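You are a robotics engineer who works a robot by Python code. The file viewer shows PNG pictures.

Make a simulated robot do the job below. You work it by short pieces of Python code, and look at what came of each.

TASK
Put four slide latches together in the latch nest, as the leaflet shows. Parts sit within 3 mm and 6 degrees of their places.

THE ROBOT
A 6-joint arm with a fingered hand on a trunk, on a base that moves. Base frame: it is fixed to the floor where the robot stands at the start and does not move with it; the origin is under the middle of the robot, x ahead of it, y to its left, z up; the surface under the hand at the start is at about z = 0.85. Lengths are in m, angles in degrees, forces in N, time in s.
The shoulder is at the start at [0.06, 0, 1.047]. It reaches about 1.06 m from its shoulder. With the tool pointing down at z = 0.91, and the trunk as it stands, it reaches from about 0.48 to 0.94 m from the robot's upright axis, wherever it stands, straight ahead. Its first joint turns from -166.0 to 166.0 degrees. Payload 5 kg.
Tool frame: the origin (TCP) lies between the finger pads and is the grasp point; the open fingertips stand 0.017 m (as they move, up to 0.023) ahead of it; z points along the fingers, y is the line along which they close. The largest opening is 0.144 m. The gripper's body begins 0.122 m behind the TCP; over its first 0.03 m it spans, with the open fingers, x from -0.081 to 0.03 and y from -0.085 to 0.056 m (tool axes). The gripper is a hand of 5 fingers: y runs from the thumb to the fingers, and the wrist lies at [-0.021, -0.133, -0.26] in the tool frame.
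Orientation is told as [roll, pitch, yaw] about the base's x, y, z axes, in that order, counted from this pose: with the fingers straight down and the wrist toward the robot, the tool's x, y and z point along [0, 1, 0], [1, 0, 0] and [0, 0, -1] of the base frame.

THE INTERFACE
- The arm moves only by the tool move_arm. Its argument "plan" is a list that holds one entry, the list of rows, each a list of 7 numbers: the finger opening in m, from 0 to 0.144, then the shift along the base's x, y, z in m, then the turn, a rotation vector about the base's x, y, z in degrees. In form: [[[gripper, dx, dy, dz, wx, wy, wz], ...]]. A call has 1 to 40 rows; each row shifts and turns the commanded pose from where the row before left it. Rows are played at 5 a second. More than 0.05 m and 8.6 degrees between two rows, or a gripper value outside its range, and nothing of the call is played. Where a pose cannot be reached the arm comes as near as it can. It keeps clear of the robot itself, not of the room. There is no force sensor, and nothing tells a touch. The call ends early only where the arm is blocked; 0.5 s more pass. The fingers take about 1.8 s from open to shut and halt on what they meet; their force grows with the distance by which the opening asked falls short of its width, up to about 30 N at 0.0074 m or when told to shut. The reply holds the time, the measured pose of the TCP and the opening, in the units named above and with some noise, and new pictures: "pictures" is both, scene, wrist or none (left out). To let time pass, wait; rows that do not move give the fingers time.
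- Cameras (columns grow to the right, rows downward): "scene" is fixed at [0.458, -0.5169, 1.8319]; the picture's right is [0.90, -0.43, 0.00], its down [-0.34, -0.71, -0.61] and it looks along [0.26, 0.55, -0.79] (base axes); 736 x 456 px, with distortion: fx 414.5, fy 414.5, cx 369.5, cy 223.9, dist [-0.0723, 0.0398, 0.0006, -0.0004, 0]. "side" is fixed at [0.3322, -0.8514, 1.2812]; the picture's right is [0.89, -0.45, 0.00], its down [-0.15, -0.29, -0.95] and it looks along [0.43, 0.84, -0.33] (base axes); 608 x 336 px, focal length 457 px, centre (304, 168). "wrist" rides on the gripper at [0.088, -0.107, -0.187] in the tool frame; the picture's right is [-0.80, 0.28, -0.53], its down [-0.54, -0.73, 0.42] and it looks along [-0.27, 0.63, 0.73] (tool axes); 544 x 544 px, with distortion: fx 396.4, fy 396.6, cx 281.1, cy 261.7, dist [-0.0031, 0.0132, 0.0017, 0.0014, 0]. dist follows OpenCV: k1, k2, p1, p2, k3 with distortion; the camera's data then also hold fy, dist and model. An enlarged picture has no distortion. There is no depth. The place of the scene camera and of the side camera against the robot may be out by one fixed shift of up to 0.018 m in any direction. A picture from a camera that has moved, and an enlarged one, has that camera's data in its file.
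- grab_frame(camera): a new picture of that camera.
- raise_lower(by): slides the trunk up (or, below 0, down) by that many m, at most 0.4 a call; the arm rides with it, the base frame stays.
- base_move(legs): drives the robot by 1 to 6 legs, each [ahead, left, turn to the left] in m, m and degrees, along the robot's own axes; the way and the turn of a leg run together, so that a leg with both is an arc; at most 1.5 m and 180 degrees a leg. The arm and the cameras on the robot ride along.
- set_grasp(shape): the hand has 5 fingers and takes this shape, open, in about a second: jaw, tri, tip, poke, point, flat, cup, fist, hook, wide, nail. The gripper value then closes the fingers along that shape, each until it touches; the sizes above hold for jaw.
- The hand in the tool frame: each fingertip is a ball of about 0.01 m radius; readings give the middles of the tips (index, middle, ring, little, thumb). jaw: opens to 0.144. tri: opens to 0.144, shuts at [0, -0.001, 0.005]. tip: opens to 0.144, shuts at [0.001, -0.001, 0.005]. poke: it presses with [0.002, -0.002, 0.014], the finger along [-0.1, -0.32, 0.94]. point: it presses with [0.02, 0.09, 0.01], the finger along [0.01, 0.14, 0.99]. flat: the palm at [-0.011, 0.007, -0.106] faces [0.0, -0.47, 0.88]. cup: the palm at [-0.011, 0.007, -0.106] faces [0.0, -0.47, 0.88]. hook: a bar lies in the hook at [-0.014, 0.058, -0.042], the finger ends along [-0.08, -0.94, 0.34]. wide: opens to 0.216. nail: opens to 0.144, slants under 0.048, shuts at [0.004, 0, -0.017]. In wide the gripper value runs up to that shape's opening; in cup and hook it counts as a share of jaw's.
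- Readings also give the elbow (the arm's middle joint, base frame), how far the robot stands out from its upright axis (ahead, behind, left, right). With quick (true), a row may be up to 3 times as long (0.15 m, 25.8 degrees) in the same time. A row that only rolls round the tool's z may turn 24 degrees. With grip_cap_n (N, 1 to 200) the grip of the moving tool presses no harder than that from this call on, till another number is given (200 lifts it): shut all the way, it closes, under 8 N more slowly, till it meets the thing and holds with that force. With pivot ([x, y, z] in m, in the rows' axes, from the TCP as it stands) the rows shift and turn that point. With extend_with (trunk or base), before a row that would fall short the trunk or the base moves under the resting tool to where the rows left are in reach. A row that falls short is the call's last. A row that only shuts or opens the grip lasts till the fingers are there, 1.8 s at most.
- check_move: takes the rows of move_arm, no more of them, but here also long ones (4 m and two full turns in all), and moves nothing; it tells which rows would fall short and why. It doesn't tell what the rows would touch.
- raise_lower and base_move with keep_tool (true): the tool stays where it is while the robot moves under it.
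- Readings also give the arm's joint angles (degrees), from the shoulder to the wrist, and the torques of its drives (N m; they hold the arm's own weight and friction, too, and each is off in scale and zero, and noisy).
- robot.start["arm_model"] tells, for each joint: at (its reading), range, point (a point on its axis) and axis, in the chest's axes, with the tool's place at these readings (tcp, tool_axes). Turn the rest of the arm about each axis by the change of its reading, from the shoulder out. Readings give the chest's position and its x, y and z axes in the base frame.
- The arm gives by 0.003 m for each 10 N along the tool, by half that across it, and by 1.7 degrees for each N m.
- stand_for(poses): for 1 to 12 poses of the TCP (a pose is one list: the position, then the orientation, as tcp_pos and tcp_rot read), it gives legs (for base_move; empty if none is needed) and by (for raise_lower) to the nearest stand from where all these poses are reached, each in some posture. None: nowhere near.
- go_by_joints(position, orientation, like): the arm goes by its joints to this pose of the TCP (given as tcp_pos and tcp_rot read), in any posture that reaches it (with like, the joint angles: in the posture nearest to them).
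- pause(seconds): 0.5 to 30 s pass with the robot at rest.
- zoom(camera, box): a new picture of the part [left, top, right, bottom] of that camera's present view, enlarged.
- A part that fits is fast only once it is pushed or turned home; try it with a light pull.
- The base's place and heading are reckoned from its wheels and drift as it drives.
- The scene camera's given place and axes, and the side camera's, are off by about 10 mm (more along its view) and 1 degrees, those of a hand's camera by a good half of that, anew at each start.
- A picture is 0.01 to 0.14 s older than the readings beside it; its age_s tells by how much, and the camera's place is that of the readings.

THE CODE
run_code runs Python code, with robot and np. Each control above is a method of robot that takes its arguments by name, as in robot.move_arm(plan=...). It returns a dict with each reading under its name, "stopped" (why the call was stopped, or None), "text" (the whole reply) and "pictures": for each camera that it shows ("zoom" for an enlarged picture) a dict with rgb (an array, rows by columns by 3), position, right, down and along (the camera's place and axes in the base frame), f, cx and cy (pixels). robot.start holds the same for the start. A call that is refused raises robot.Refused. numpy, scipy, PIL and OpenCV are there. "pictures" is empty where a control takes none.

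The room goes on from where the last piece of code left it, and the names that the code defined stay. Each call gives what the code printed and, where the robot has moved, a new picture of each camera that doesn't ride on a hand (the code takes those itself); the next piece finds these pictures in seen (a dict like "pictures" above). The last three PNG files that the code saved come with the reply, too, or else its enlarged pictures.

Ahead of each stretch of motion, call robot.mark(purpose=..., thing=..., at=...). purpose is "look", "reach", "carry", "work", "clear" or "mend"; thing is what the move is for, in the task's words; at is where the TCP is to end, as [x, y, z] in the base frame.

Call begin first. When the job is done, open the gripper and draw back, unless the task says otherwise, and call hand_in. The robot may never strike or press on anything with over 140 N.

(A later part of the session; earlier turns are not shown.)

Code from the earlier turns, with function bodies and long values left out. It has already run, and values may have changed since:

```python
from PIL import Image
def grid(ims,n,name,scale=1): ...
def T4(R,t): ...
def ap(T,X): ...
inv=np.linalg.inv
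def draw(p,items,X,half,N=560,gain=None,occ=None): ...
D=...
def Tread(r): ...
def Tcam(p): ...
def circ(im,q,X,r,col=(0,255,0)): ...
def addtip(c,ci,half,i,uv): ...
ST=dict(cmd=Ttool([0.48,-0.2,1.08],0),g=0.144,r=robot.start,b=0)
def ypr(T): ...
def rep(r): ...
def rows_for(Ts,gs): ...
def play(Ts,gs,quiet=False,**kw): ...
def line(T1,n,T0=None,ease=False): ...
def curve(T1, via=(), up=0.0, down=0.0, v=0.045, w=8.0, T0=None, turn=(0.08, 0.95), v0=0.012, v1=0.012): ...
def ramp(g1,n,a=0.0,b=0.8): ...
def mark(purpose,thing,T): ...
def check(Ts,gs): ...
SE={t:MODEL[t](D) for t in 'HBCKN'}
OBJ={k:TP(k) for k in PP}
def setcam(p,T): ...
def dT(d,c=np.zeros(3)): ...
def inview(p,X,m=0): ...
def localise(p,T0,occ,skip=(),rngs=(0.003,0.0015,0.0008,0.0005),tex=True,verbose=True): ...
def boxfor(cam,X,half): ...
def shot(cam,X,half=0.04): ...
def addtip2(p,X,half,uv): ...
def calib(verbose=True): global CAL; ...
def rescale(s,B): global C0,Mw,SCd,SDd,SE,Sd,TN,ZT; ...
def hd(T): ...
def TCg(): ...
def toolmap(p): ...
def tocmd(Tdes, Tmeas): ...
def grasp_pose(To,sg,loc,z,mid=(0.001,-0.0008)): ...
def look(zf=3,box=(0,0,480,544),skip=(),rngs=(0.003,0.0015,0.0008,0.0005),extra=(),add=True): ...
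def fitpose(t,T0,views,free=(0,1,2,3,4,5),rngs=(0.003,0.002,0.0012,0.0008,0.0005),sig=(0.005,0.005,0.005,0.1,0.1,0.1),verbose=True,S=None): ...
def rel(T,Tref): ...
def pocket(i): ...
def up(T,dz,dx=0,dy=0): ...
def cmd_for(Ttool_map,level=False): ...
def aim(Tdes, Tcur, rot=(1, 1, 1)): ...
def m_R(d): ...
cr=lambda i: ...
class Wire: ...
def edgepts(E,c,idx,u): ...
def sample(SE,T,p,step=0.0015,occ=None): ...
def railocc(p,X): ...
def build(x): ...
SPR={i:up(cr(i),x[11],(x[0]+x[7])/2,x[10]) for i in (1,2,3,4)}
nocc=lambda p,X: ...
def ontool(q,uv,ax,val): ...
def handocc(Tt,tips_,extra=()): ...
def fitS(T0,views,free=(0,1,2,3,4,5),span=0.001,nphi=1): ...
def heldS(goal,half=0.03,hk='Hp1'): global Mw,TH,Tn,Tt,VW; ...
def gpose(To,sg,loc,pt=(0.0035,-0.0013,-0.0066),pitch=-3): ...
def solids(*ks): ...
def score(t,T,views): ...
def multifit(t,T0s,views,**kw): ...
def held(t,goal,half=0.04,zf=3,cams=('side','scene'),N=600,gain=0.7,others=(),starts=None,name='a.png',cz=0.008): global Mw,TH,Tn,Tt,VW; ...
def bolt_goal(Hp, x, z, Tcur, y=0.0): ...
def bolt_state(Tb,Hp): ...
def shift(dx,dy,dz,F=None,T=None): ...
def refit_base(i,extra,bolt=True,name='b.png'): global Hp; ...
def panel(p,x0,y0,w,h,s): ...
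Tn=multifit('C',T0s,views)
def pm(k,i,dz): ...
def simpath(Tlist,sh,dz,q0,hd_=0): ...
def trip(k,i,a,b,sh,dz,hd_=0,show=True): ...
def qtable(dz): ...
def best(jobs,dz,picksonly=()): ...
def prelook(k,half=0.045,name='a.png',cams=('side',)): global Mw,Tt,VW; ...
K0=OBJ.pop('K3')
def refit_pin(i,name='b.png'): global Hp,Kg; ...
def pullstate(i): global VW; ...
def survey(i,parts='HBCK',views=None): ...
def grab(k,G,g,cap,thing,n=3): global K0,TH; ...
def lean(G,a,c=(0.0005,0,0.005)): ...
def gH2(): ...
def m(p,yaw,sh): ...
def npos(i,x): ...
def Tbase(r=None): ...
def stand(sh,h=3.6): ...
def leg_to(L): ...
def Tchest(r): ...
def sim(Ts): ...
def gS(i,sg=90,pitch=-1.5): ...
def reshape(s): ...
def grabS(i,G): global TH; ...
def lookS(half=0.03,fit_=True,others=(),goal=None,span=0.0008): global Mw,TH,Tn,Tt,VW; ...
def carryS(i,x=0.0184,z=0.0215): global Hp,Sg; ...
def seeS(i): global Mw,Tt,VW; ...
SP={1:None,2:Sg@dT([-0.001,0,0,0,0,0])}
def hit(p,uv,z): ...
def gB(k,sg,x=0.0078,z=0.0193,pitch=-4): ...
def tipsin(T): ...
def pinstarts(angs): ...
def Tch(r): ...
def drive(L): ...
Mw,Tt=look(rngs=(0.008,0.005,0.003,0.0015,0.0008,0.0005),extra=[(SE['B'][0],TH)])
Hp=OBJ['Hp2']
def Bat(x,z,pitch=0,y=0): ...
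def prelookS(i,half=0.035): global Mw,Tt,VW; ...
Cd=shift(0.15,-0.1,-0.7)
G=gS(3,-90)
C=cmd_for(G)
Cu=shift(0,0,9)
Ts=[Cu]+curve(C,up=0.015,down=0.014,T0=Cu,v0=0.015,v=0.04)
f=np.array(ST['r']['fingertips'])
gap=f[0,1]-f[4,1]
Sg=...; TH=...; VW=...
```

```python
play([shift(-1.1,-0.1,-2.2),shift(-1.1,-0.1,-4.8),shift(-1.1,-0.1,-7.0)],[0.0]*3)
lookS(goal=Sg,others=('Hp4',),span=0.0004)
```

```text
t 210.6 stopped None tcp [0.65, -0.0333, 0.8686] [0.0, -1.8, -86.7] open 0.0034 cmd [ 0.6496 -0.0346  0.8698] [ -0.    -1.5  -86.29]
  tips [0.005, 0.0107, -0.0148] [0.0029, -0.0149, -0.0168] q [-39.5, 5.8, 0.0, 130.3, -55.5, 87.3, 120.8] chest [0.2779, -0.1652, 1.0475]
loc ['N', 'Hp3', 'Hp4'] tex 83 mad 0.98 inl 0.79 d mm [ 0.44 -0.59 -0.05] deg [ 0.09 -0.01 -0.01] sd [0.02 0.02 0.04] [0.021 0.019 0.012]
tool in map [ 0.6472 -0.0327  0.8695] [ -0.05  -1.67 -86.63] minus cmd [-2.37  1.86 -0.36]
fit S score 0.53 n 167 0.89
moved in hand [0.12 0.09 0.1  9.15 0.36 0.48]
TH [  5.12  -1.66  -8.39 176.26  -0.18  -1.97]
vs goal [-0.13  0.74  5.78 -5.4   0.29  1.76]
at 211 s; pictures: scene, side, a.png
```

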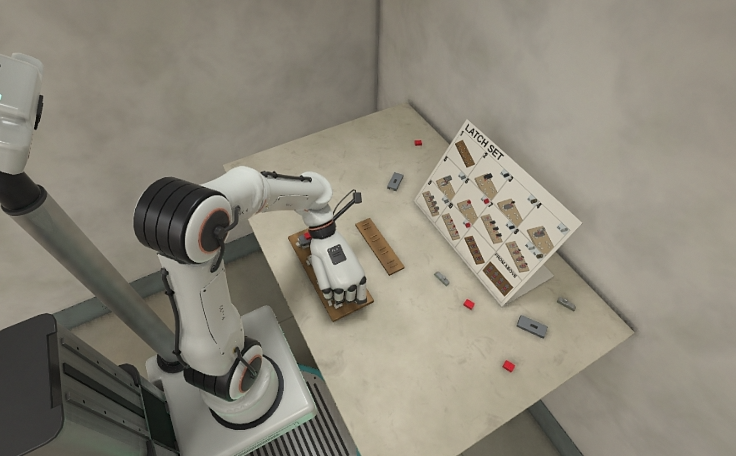

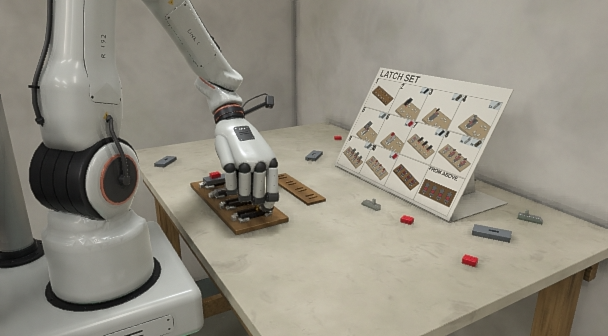

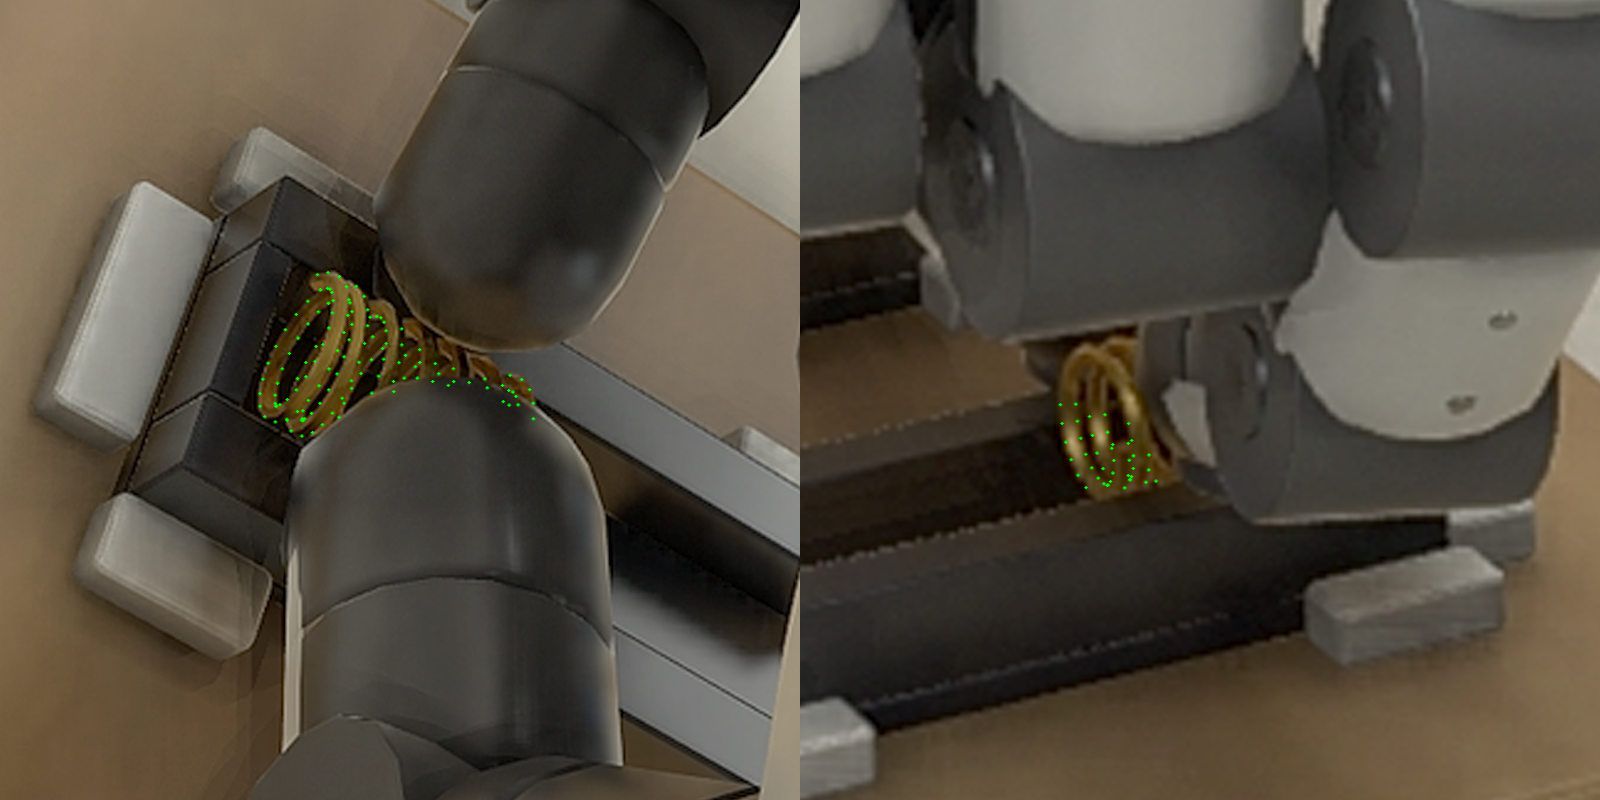

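```python
Cd=shift(0.2,-0.5,-0.2)
mark('clear','spring',shift(0,0,25))
play([Cd],[0.017])
seeS(4); SP[4]=Sg.copy()
def gB(k,sg,x=0.0076,z=0.0192,pitch=-3): return gpose(OBJ[k],sg-3.5,(x,0,z),pt=(0.0009,0.0,0.0045),pitch=pitch)
G=gB('B2',90); print(G[:3,3],ypr(G))
C=cmd_for(G); C[:3,3]+=[-0.015,0,0.055]
Cu=shift(0,0,10); Ts=[Cu]+curve(C,up=0.045,down=0.0,T0=Cu,v0=0.02,w=8.3)
print(np.array([np.r_[T[:3,3],ypr(T)] for T in Ts]).round(3)); print(sim(Ts+[cmd_for(G)]).round(0)); check(Ts,[0.03]*len(Ts))
```

```text
t 212.1 stopped None tcp [0.6499, -0.0334, 0.8682] [0.0, -1.6, -86.7] open 0.0179 cmd [ 0.6498 -0.0351  0.8696] [ -0.    -1.5  -86.29]
  tips [0.0037, 0.0192, -0.0161] [0.0029, -0.0202, -0.0171] q [-39.5, 5.8, 0.0, 130.3, -55.5, 87.1, 120.8] chest [0.2779, -0.1652, 1.0475]
loc ['N', 'Hp3', 'Hp4'] tex 131 mad 1.00 inl 0.78 d mm [ 0.42 -0.61 -0.21] deg [ 0.1  -0.05 -0.01] sd [0.02 0.02 0.05] [0.018 0.021 0.011]
tool in map [ 0.6471 -0.0328  0.869 ] [ -0.01  -1.62 -86.58] minus cmd [-2.7   2.28 -0.63]
[ 0.895  -0.0979  0.8751] [-0.     -3.     11.0179]
[[  0.65   -0.035   0.88   -0.     -1.5   -86.287]
 [  0.658  -0.037   0.902   0.     -1.519 -85.084]
 [  0.677  -0.043   0.913   0.     -1.641 -77.141]
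 [  0.695  -0.048   0.918  -0.     -1.763 -69.199]
 [  0.712  -0.052   0.921   0.     -1.886 -61.256]
 [  0.729  -0.057   0.923  -0.     -2.008 -53.313]
 [  0.745  -0.061   0.925  -0.     -2.131 -45.37 ]
 [  0.76   -0.066   0.926  -0.     -2.253 -37.427]
 [  0.776  -0.07    0.927  -0.     -2.376 -29.484]
 [  0.792  -0.075   0.928  -0.     -2.498 -21.542]
 [  0.808  -0.079   0.929  -0.     -2.621 -13.599]
 [  0.826  -0.084   0.929  -0.     -2.743  -5.656]
 [  0.845  -0.089   0.93   -0.     -2.865   2.287]
 [  0.866  -0.095   0.93   -0.     -2.985  10.042]
 [  0.882  -0.1     0.931  -0.     -3.     11.018]]
[[-40.   5. 130. -56.  89. 119.   0.]
 [-39.   2. 129. -58.  92. 115.   0.]
 [-38.   0. 129. -61.  88. 109.   0.]
 [-36.  -1. 130. -63.  84. 105.   0.]
 [-34.  -3. 132. -65.  78. 100.   0.]
 [-32.  -5. 133. -66.  71.  96.   0.]
 [-29.  -6. 135. -67.  64.  92.   0.]
 [-26.  -8. 136. -67.  55.  87.   0.]
 [-22.  -8. 136. -66.  47.  81.   0.]
 [-18.  -8. 136. -63.  38.  74.   0.]
 [-13.  -8. 136. -57.  29.  64.   0.]
 [ -8.  -6. 134. -45.  20.  46.   0.]
 [ -4.  -4. 131. -18.  15.  14.   0.]
 [  0.   0. 127.  16.  16. -29.   0.]
 [  2.   2. 125.  20.  17. -35.   0.]
 [  2.  10. 125.  44.   9. -55.   0.]]
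at 212 s; pictures: scene, side, a.png
```

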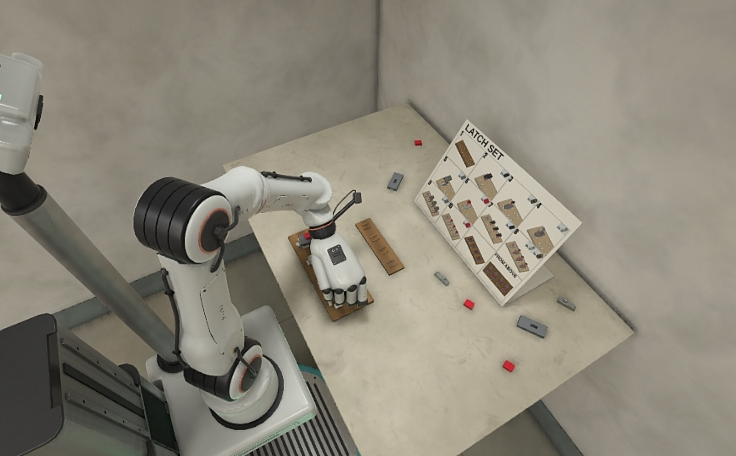

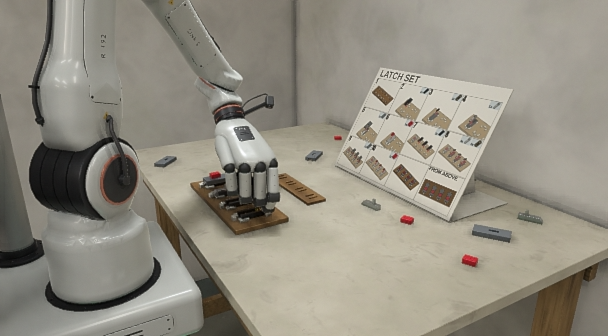

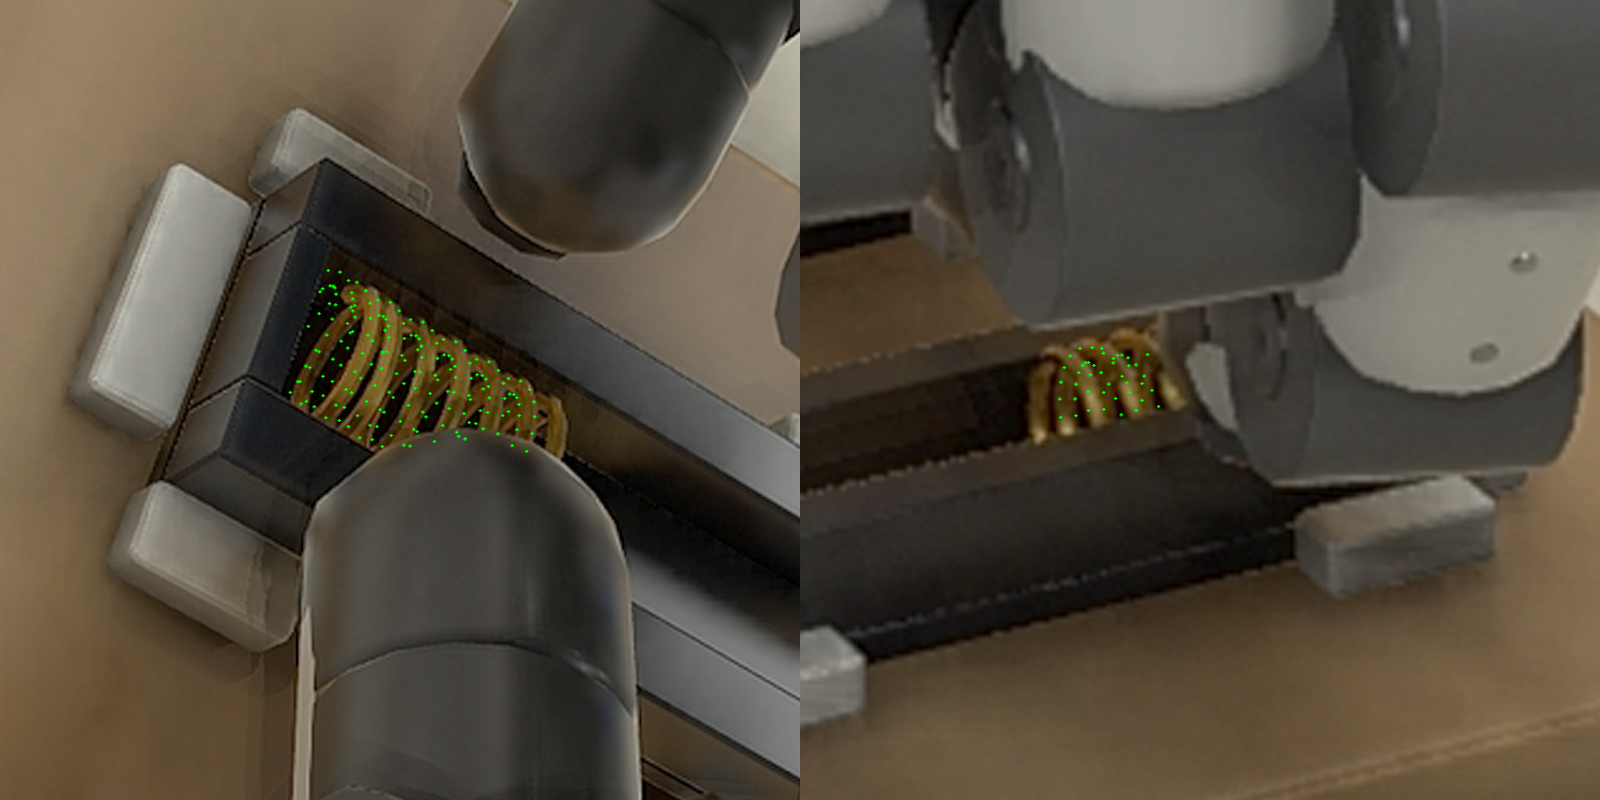

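```python
SP[4]=Sg@dT([-0.0023,0,0,0,0,0])
def gB(k,sg,x=0.0076,z=0.0192,pitch=-1): return gpose(OBJ[k],sg-3.5,(x,0,z),pt=(0.0009,0.0,0.0045),pitch=pitch)
G=gB('B2',90)
C=cmd_for(G); C[:3,3]+=[-0.005,0,0.055]
Cu=shift(0,0,10); Ts=[Cu]+curve(C,up=0.05,down=0.0,T0=Cu,v0=0.02,w=8.3,turn=(0.12,1.0))
s=sim(Ts+[cmd_for(G)]); print(len(Ts),s[-5:].round(0))
mark('reach','bolt',cmd_for(G))
play(Ts,[0.017]*3+list(np.linspace(0.02,0.07,len(Ts)-3)))
def seesprings(iis):
    ims=[]
    for i in iis:
        H=OBJ[f'Hp{i}']; V=[shot(c,H[:3,3]+[0,0,0.012],0.05) for c in ('side','scene')]; oc=solids(*[k for k in (f'Hp{i}',f'Bp{i}') if k in OBJ])
        T=fitS(SP[i],[(p,oc) for p in V],free=(0,1,3),span=0.001); print(i,'spring in housing',rel(T,H)); SP[i]=T
        ims+=[draw(p,[(SE['S'],T)],H[:3,3]+[0.0,0,0.008],0.045,600,0.7,oc) for p in V]
    grid(ims,2,'a.png')
seesprings((3,4))
V=[shot(c,OBJ['N'][:3,3],0.16) for c in ('side','scene')]
oc=solids(*[k for k in OBJ if 'p' in k])
Nn=fitpose('N',OBJ['N'],[(p,oc) for p in V],free=(0,1,5),rngs=(0.002,0.001,0.0006)); print('nest moved',rel(Nn,OBJ['N']))
```

```text
15 [[ -9.  -4. 131. -45.  25.  48.   0.]
 [ -5.  -1. 128. -26.  19.  23.   0.]
 [ -1.   2. 124.  -0.  18. -10.   0.]
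 [  1.   5. 121.  14.  20. -30.   0.]
 [  1.  11. 123.  30.  12. -42.   0.]]
t 216.3 stopped None tcp [0.8938, -0.1014, 0.9308] [-0.1, -1.2, 10.8] open 0.0708 cmd [ 0.8924 -0.0997  0.9307] [ 0.   -1.   11.02]
  tips [-0.0001, 0.0438, 0.0038] [0.0004, -0.0462, 0.0026] q [1.8, 4.7, 0.0, 121.2, 14.0, 19.9, -30.2] chest [0.2795, -0.1656, 1.0472]
fit S score 0.57 n 336 1.09
3 spring in housing [18.35 -0.09  8.61  7.01  0.    0.  ]
fit S score 0.52 n 364 1.12
4 spring in housing [15.96  0.05  8.67  8.    0.    0.  ]
fit N 2157 0.72 0.89 sd [0.01 0.02 0.  ]
nest moved [ 0.01  0.06  0.    0.    0.   -0.01]
at 216 s; pictures: scene, side, a.png
```

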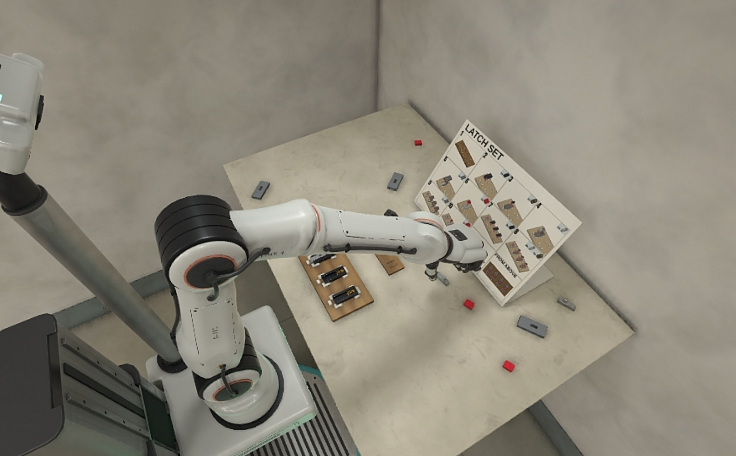

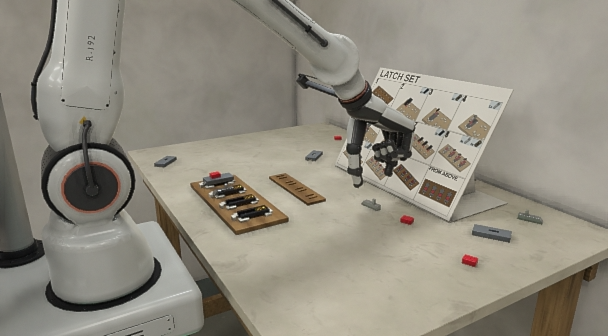

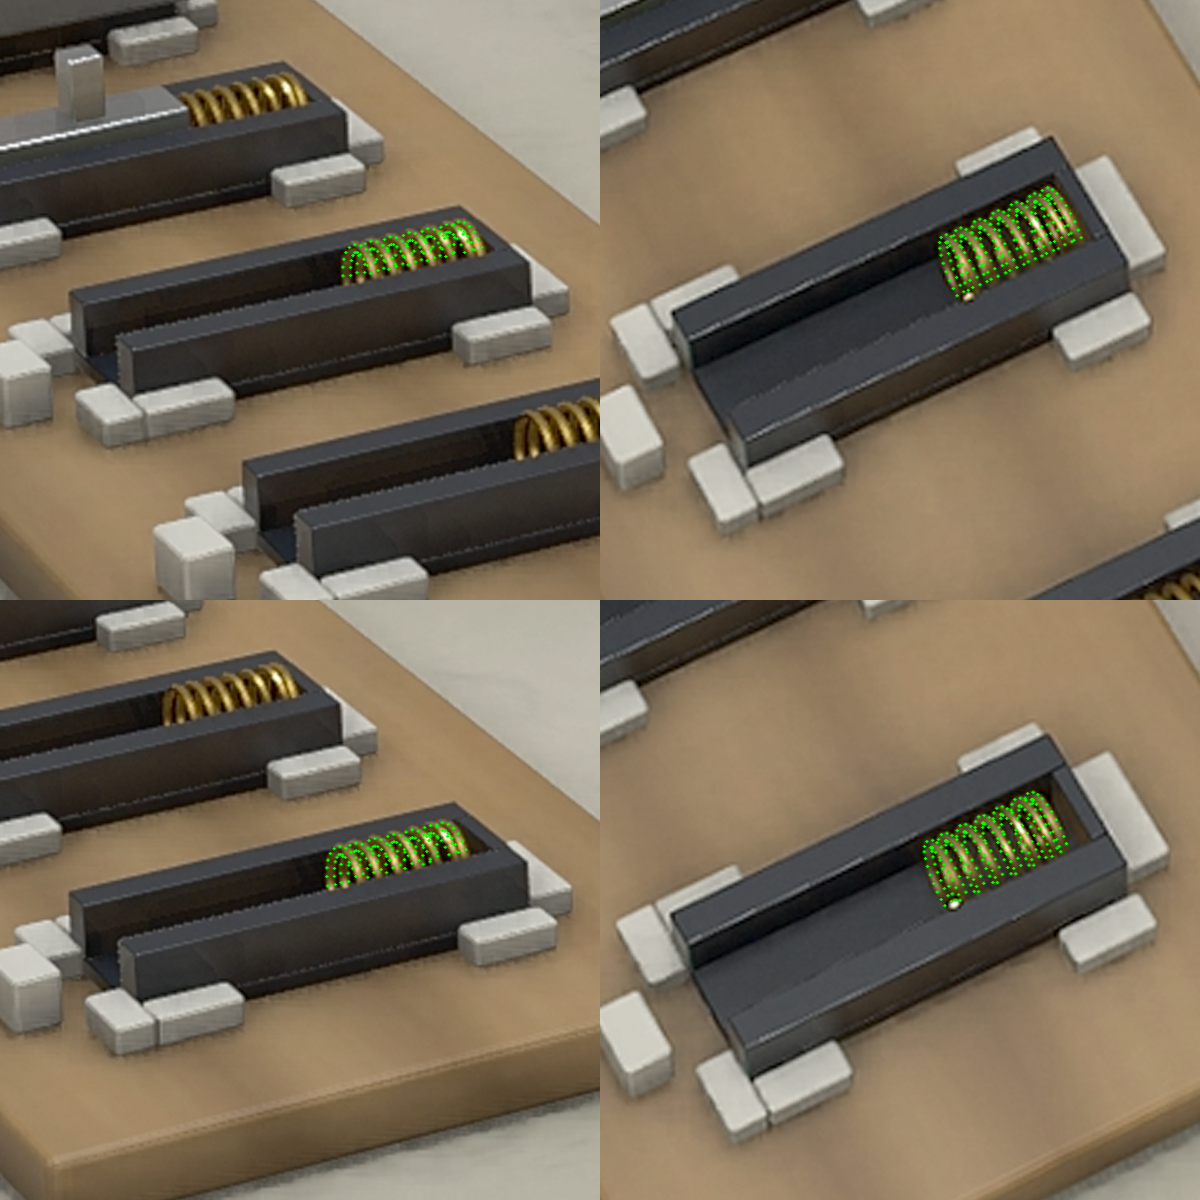

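```python
reshape('tip')
C0_=ST['cmd'].copy(); C=cmd_for(G); Ts=[]
for k,z in enumerate((53,50,45,39,33,27,21,18)):
    T=C.copy(); T[2,3]+=z/1000; T[0,3]-=0.005*max(0,1-(k+1)/5); Ts.append(T)
play(Ts,[0.11,0.09,0.07,0.05,0.03,0.022,0.022,0.022])
prelook('B2',half=0.04)
```

```text
tip None 0.1388
t 219.3 stopped None tcp [0.8986, -0.1009, 0.893] [-0.1, -1.2, 10.7] open 0.0242 cmd [ 0.8974 -0.0997  0.8937] [ 0.   -1.   11.02]
  tips [0.0008, 0.0223, 0.006] [-0.0001, -0.0251, 0.0053] q [1.8, 8.8, 0.0, 122.3, 23.2, 14.3, -36.8] chest [0.2795, -0.1656, 1.0472]
loc [] tex 46 mad 0.62 inl 0.92 d mm [ 0.81 -0.39  0.31] deg [ 0.37 -0.12  0.04] sd [0.17 0.11 0.38] [0.135 0.213 0.062]
tool in map [ 0.8957 -0.0985  0.8913] [ 0.33 -1.33 10.9 ] minus cmd [-1.67  1.21 -2.43]
B2 moved [-0.29 -0.03  0.    0.    0.   -0.04] score 0.55
at 219 s; pictures: scene, side, a.png
```

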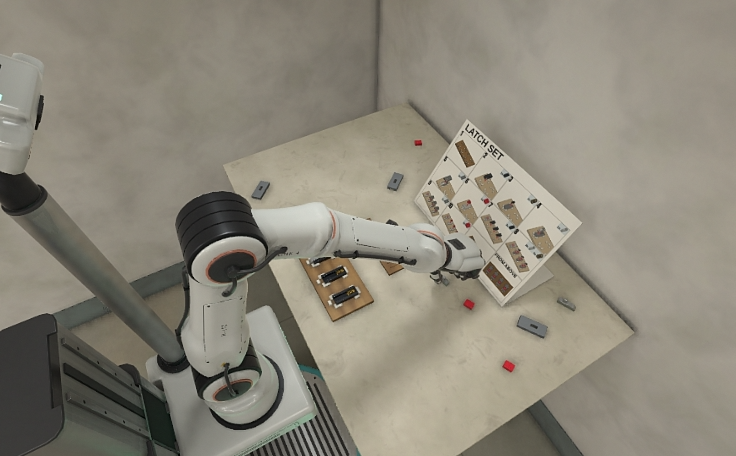

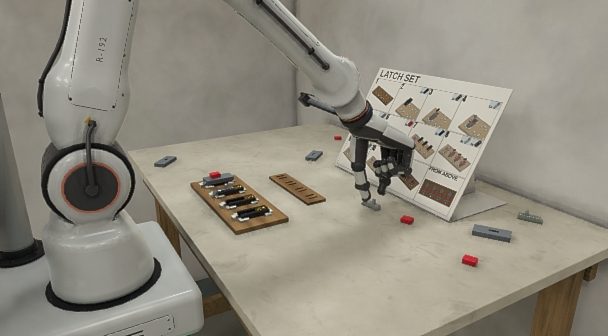

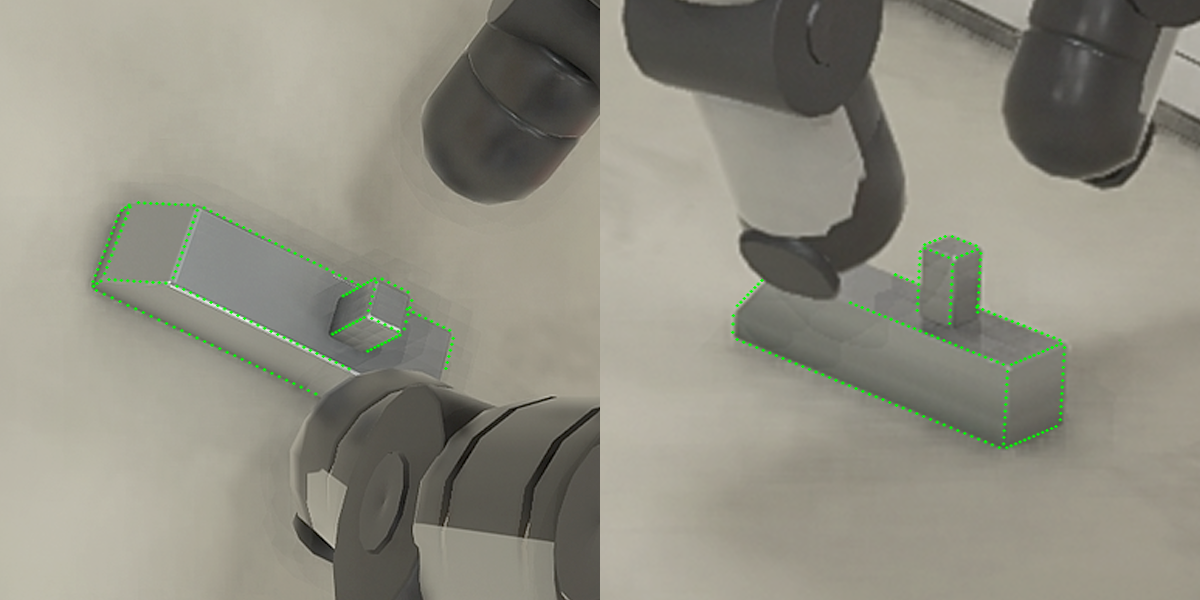

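```python
Mw,Tt=look()
G=gB('B2',90); print(((G[:3,3]-Tt[:3,3])*1000).round(2))
grab('B2',G,0.022,12,'bolt')
held('B',K0,half=0.035,cams=('side',),starts=[[0,0,0,0,0,0.05],[0,0,0,0,0,-0.05]]); print('TH',rel(TH,np.eye(4))); tipsin(Tn)
```

```text
loc ['B2'] tex 37 mad 0.72 inl 0.93 d mm [ 0.59 -0.29  0.86] deg [ 0.19 -0.13  0.04] sd [0.18 0.09 0.25] [0.113 0.194 0.055]
tool in map [ 0.8955 -0.0984  0.892 ] [ 0.15 -1.31 10.9 ] minus cmd [-1.88  1.28 -1.77]
[ -0.43   0.79 -16.83]
t 222.0 stopped None tcp [0.8979, -0.1005, 0.8754] [0.0, -1.2, 10.7] open 0.0018 cmd [ 0.8969 -0.0989  0.8769] [ 0.   -1.   11.02]
  tips [0.0021, 0.0107, 0.0056] [-0.0002, -0.0116, 0.0045] q [1.6, 10.4, 0.0, 123.1, 29.4, 11.7, -41.7] chest [0.2796, -0.1656, 1.0472]
loc [] tex 40 mad 0.46 inl 0.98 d mm [ 0.45 -0.19  0.95] deg [-0.09 -0.18 -0.11] sd [0.22 0.08 0.43] [0.142 0.204 0.068]
tool in map [ 0.8943 -0.0971  0.8758] [-0.06 -1.32 10.74] minus cmd [-2.68  1.78 -1.06]
scores [np.float64(0.54), np.float64(0.54), np.float64(0.53)]
moved in hand [ 1.24 -1.23 -0.11 -4.28 -1.45  3.94]
vs goal [ 0.59 -1.72  0.59 -3.97 -1.55  3.69]
TH [  7.17  -1.95  23.78 174.73   1.32 172.54]
balls in part [ 7.1 10.2 19. ] [  6.5 -12.2  18.1]
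at 222 s; pictures: scene, side, a.png
```

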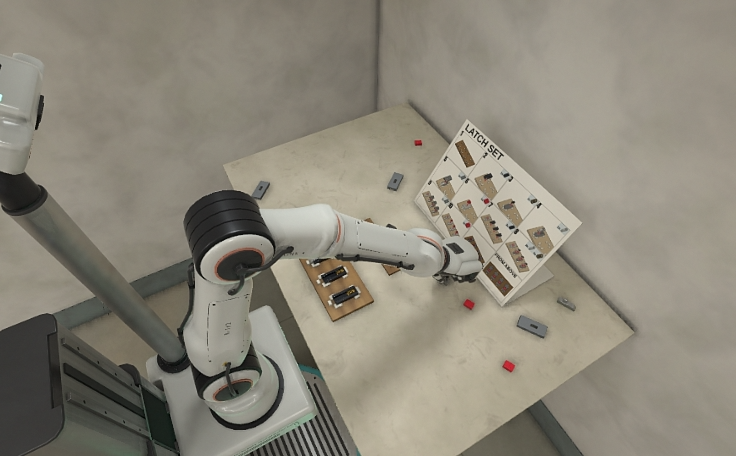

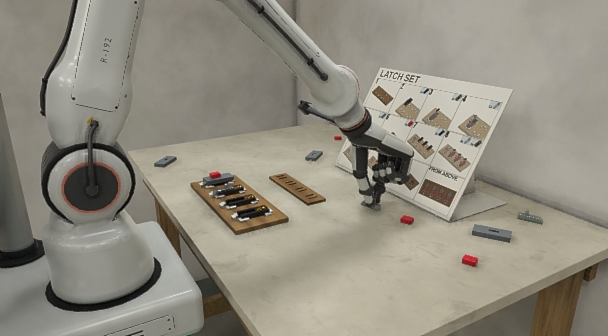

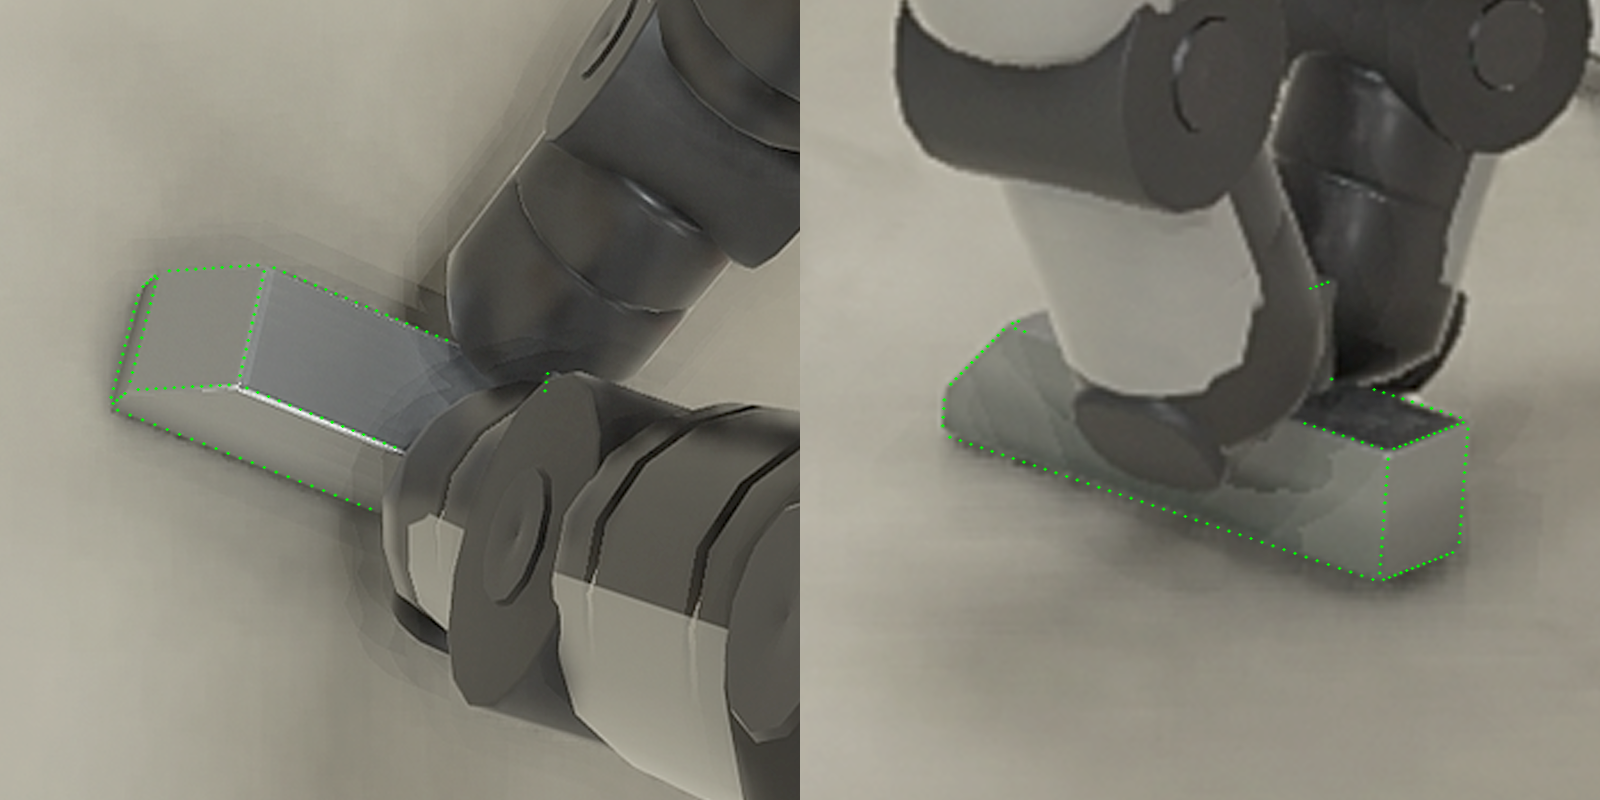

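```python
Hp=OBJ['Hp4']; Bg=Bat(-16.3,2.76)
mark('carry','bolt',Bg@inv(TH))
Ts=[]
for dz in (0.004,0.010):
    T=ST['cmd'].copy(); T[2,3]+=dz; Ts.append(T)
play(Ts,[0.0]*2)
held('B',K0,half=0.04,cams=('side',),starts=pinstarts((-4,-8,-14))); print('TH',rel(TH,np.eye(4))); tipsin(Tn)
C=aim(Bat(-20.5,17,1.0),Tn,rot=(0.8,1,1)); print(C[:3,3],ypr(C))
Ts=curve(C,up=0.04,down=0.035,v=0.04,w=7.5); print(np.array([np.r_[T[:3,3],ypr(T)] for T in Ts]).round(3)); print(sim(Ts).round(0)); check(Ts,[0]*len(Ts))
```

```text
t 222.9 stopped None tcp [0.8974, -0.0997, 0.886] [0.0, -1.2, 10.8] open 0.0015 cmd [ 0.8969 -0.0989  0.8869] [ 0.   -1.   11.02]
  tips [0.0036, 0.0098, 0.0059] [-0.0002, -0.0116, 0.0045] q [1.7, 9.4, 0.0, 122.6, 25.2, 13.2, -38.2] chest [0.2796, -0.1656, 1.0472]
loc [] tex 34 mad 0.70 inl 0.91 d mm [0.4  0.3  1.47] deg [-0.48 -0.16 -0.07] sd [0.28 0.13 0.58] [0.211 0.288 0.095]
tool in map [ 0.895  -0.097   0.8864] [-0.42 -1.22 10.78] minus cmd [-1.96  1.84 -0.54]
scores [np.float64(0.73), np.float64(0.73), np.float64(0.73), np.float64(0.37)]
moved in hand [-0.25  0.01 -0.05  0.01  0.91 -1.06]
vs goal [ 0.61 -1.07 11.   -4.07 -1.06  2.6 ]
TH [  7.42  -1.97  23.84 174.77   0.51 173.68]
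balls in part [ 5.2  9.6 18.8] [  6.7 -12.1  18.2]
[ 0.6237 -0.0358  0.9046] [ 2.0316 -4.3682 87.4237]
[[ 0.892 -0.098  0.904  0.    -1.    11.018]
 [ 0.867 -0.092  0.918  0.136 -1.226 16.138]
 [ 0.84  -0.086  0.925  0.329 -1.545 23.384]
 [ 0.815 -0.08   0.928  0.521 -1.865 30.63 ]
 [ 0.793 -0.075  0.931  0.714 -2.184 37.875]
 [ 0.771 -0.07   0.933  0.907 -2.503 45.121]
 [ 0.749 -0.065  0.934  1.099 -2.823 52.367]
 [ 0.727 -0.06   0.934  1.292 -3.142 59.613]
 [ 0.704 -0.054  0.934  1.485 -3.462 66.859]
 [ 0.68  -0.049  0.932  1.677 -3.781 74.104]
 [ 0.653 -0.043  0.929  1.87  -4.1   81.35 ]
 [ 0.629 -0.037  0.919  2.027 -4.36  87.25 ]
 [ 0.624 -0.036  0.905  2.032 -4.368 87.424]]
[[   1.    7.  123.   19.   16.  -33.    0.]
 [   2.    2.  126.   28.   20.  -48.    0.]
 [   3.   -1.  129.   37.   25.  -66.    0.]
 [   5.   -3.  131.   41.   31.  -80.    0.]
 [   7.   -5.  133.   42.   38.  -91.    0.]
 [   8.   -7.  134.   42.   44. -100.    0.]
 [   9.   -8.  135.   40.   51. -108.    0.]
 [  10.   -8.  135.   37.   57. -115.    0.]
 [  10.   -9.  136.   34.   63. -122.    0.]
 [  10.   -9.  137.   31.   68. -129.    0.]
 [  10.  -10.  139.   28.   73. -135.    0.]
 [   9.  -10.  140.   26.   75. -140.    0.]
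 [   9.   -9.  142.   28.   73. -142.    0.]]
at 223 s; pictures: scene, side, a.png
```

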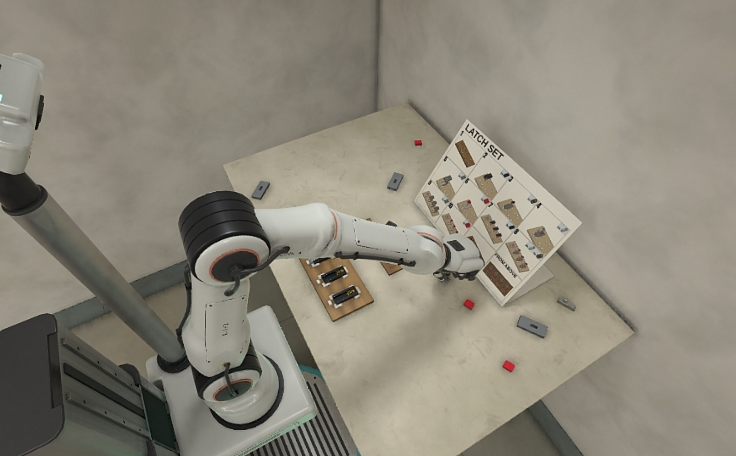

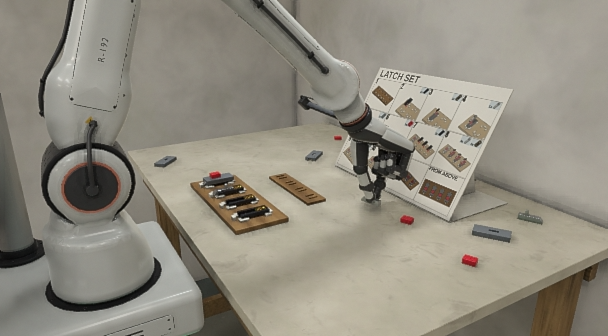

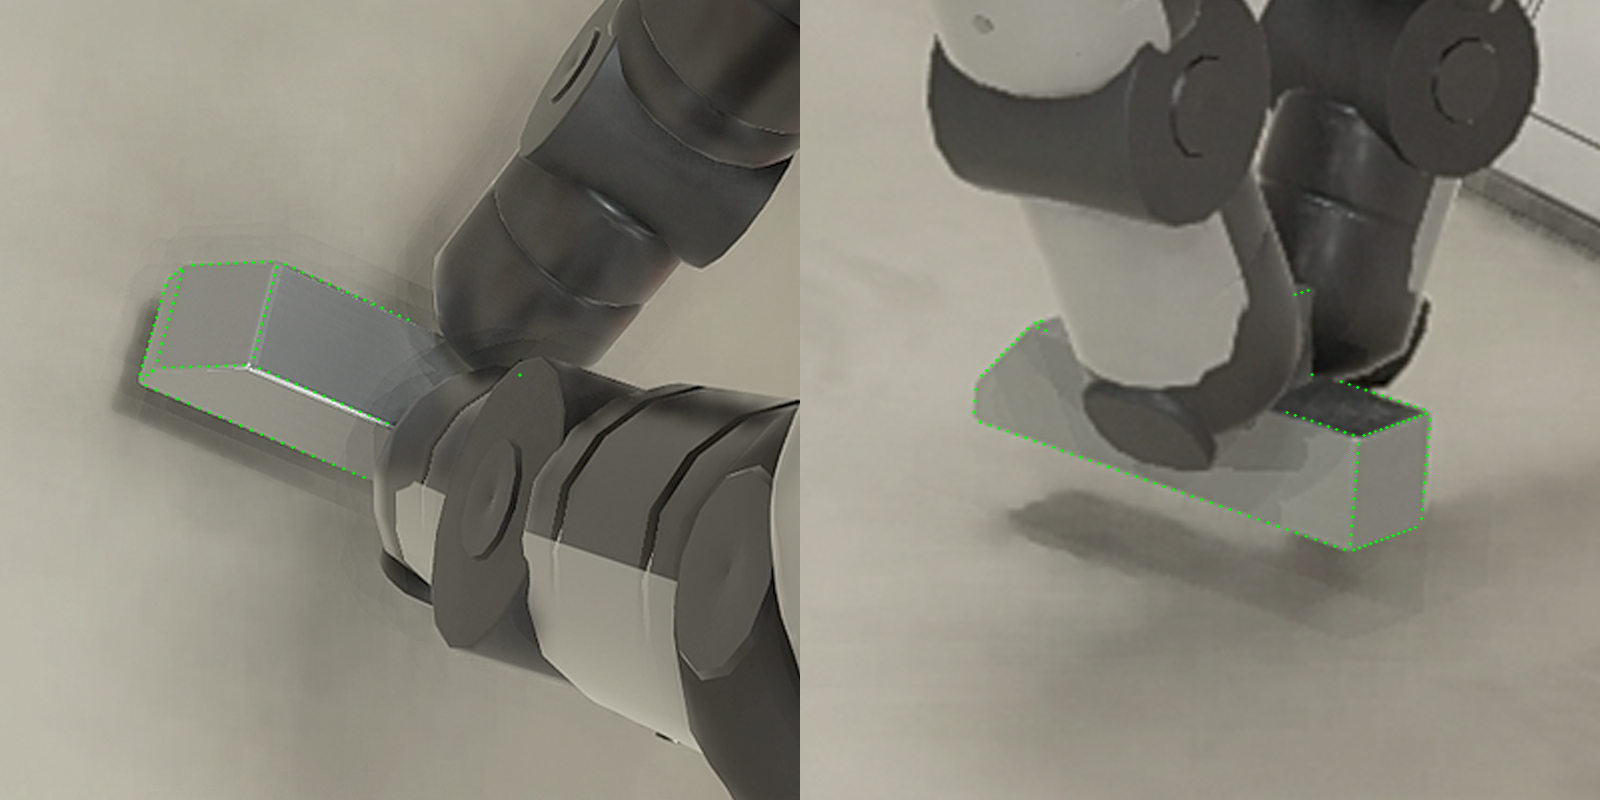

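```python
play(Ts,[0.0]*len(Ts))
def lookB(i,others=(),refit=False,cams=('side','scene')):
    global VW
    held('B',Hp,half=0.04,cams=cams,others=others,starts=pinstarts((-3,3))+[[0,0,0,0,0,0.04],[0,0,0,0,0,-0.04]]); print('TH',rel(TH,np.eye(4))); tipsin(Tn)
    if refit:
        VW=[Mw,shot('side',Hp[:3,3],0.05)]; refit_base(i,[(SE['B'][0],Tn)],bolt=False); print('bolt in housing',rel(Tn,Hp))
    print('nose in pocket',(ap(inv(pocket(i))@Tn,[-0.024,0,0])*1000).round(2),'rear in housing',(ap(inv(Hp)@Tn,[0.024,0,0])*1000).round(2))
lookB(4,refit=True)
```

```text
t 226.6 stopped None tcp [0.6237, -0.0377, 0.9037] [2.0, -4.3, 87.2] open 0.0003 cmd [ 0.6237 -0.0358  0.9046] [ 2.03 -4.37 87.42]
  tips [0.0036, 0.0098, 0.0059] [0.0009, -0.0116, 0.004] q [9.0, -9.1, 0.0, 141.9, 27.8, 73.1, -141.5] chest [0.2784, -0.1652, 1.0467]
loc ['C4', 'N', 'Cp1', 'Bp1', 'Hp1', 'Kp1', 'Hp3', 'Hp4', 'Hp2', 'Bp2'] tex 23 mad 0.65 inl 0.91 d mm [0.49 1.06 0.46] deg [-0.01  0.01 -0.14] sd [0.03 0.06 0.07] [0.01  0.02  0.006]
tool in map [ 0.6212 -0.0344  0.9038] [ 2.   -4.31 87.2 ] minus cmd [-2.47  1.41 -0.83]
scores [np.float64(0.55), np.float64(0.55), np.float64(0.55), np.float64(0.55), np.float64(0.55)]
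moved in hand [-0.3   0.37  0.06  1.96 -1.06 -2.59]
vs goal [-21.5   -0.13  16.84   1.18  -0.09  -2.54]
TH [  7.76  -1.64  23.81 176.75   1.8  176.17]
balls in part [ 5.5 10.1 18.4] [  6.8 -11.5  19. ]
fit H 288 0.71 0.96 sd [0.03 0.05 0.04]
housing [-0.48  0.86  0.1   0.    0.    0.11]
bolt in housing [-21.5   -0.02  16.84   1.18  -0.09  -2.77]
nose in pocket [-45.95   1.91  16.9 ] rear in housing [ 2.47 -1.18 16.88]
at 227 s; pictures: scene, side, a.png, b.png
```

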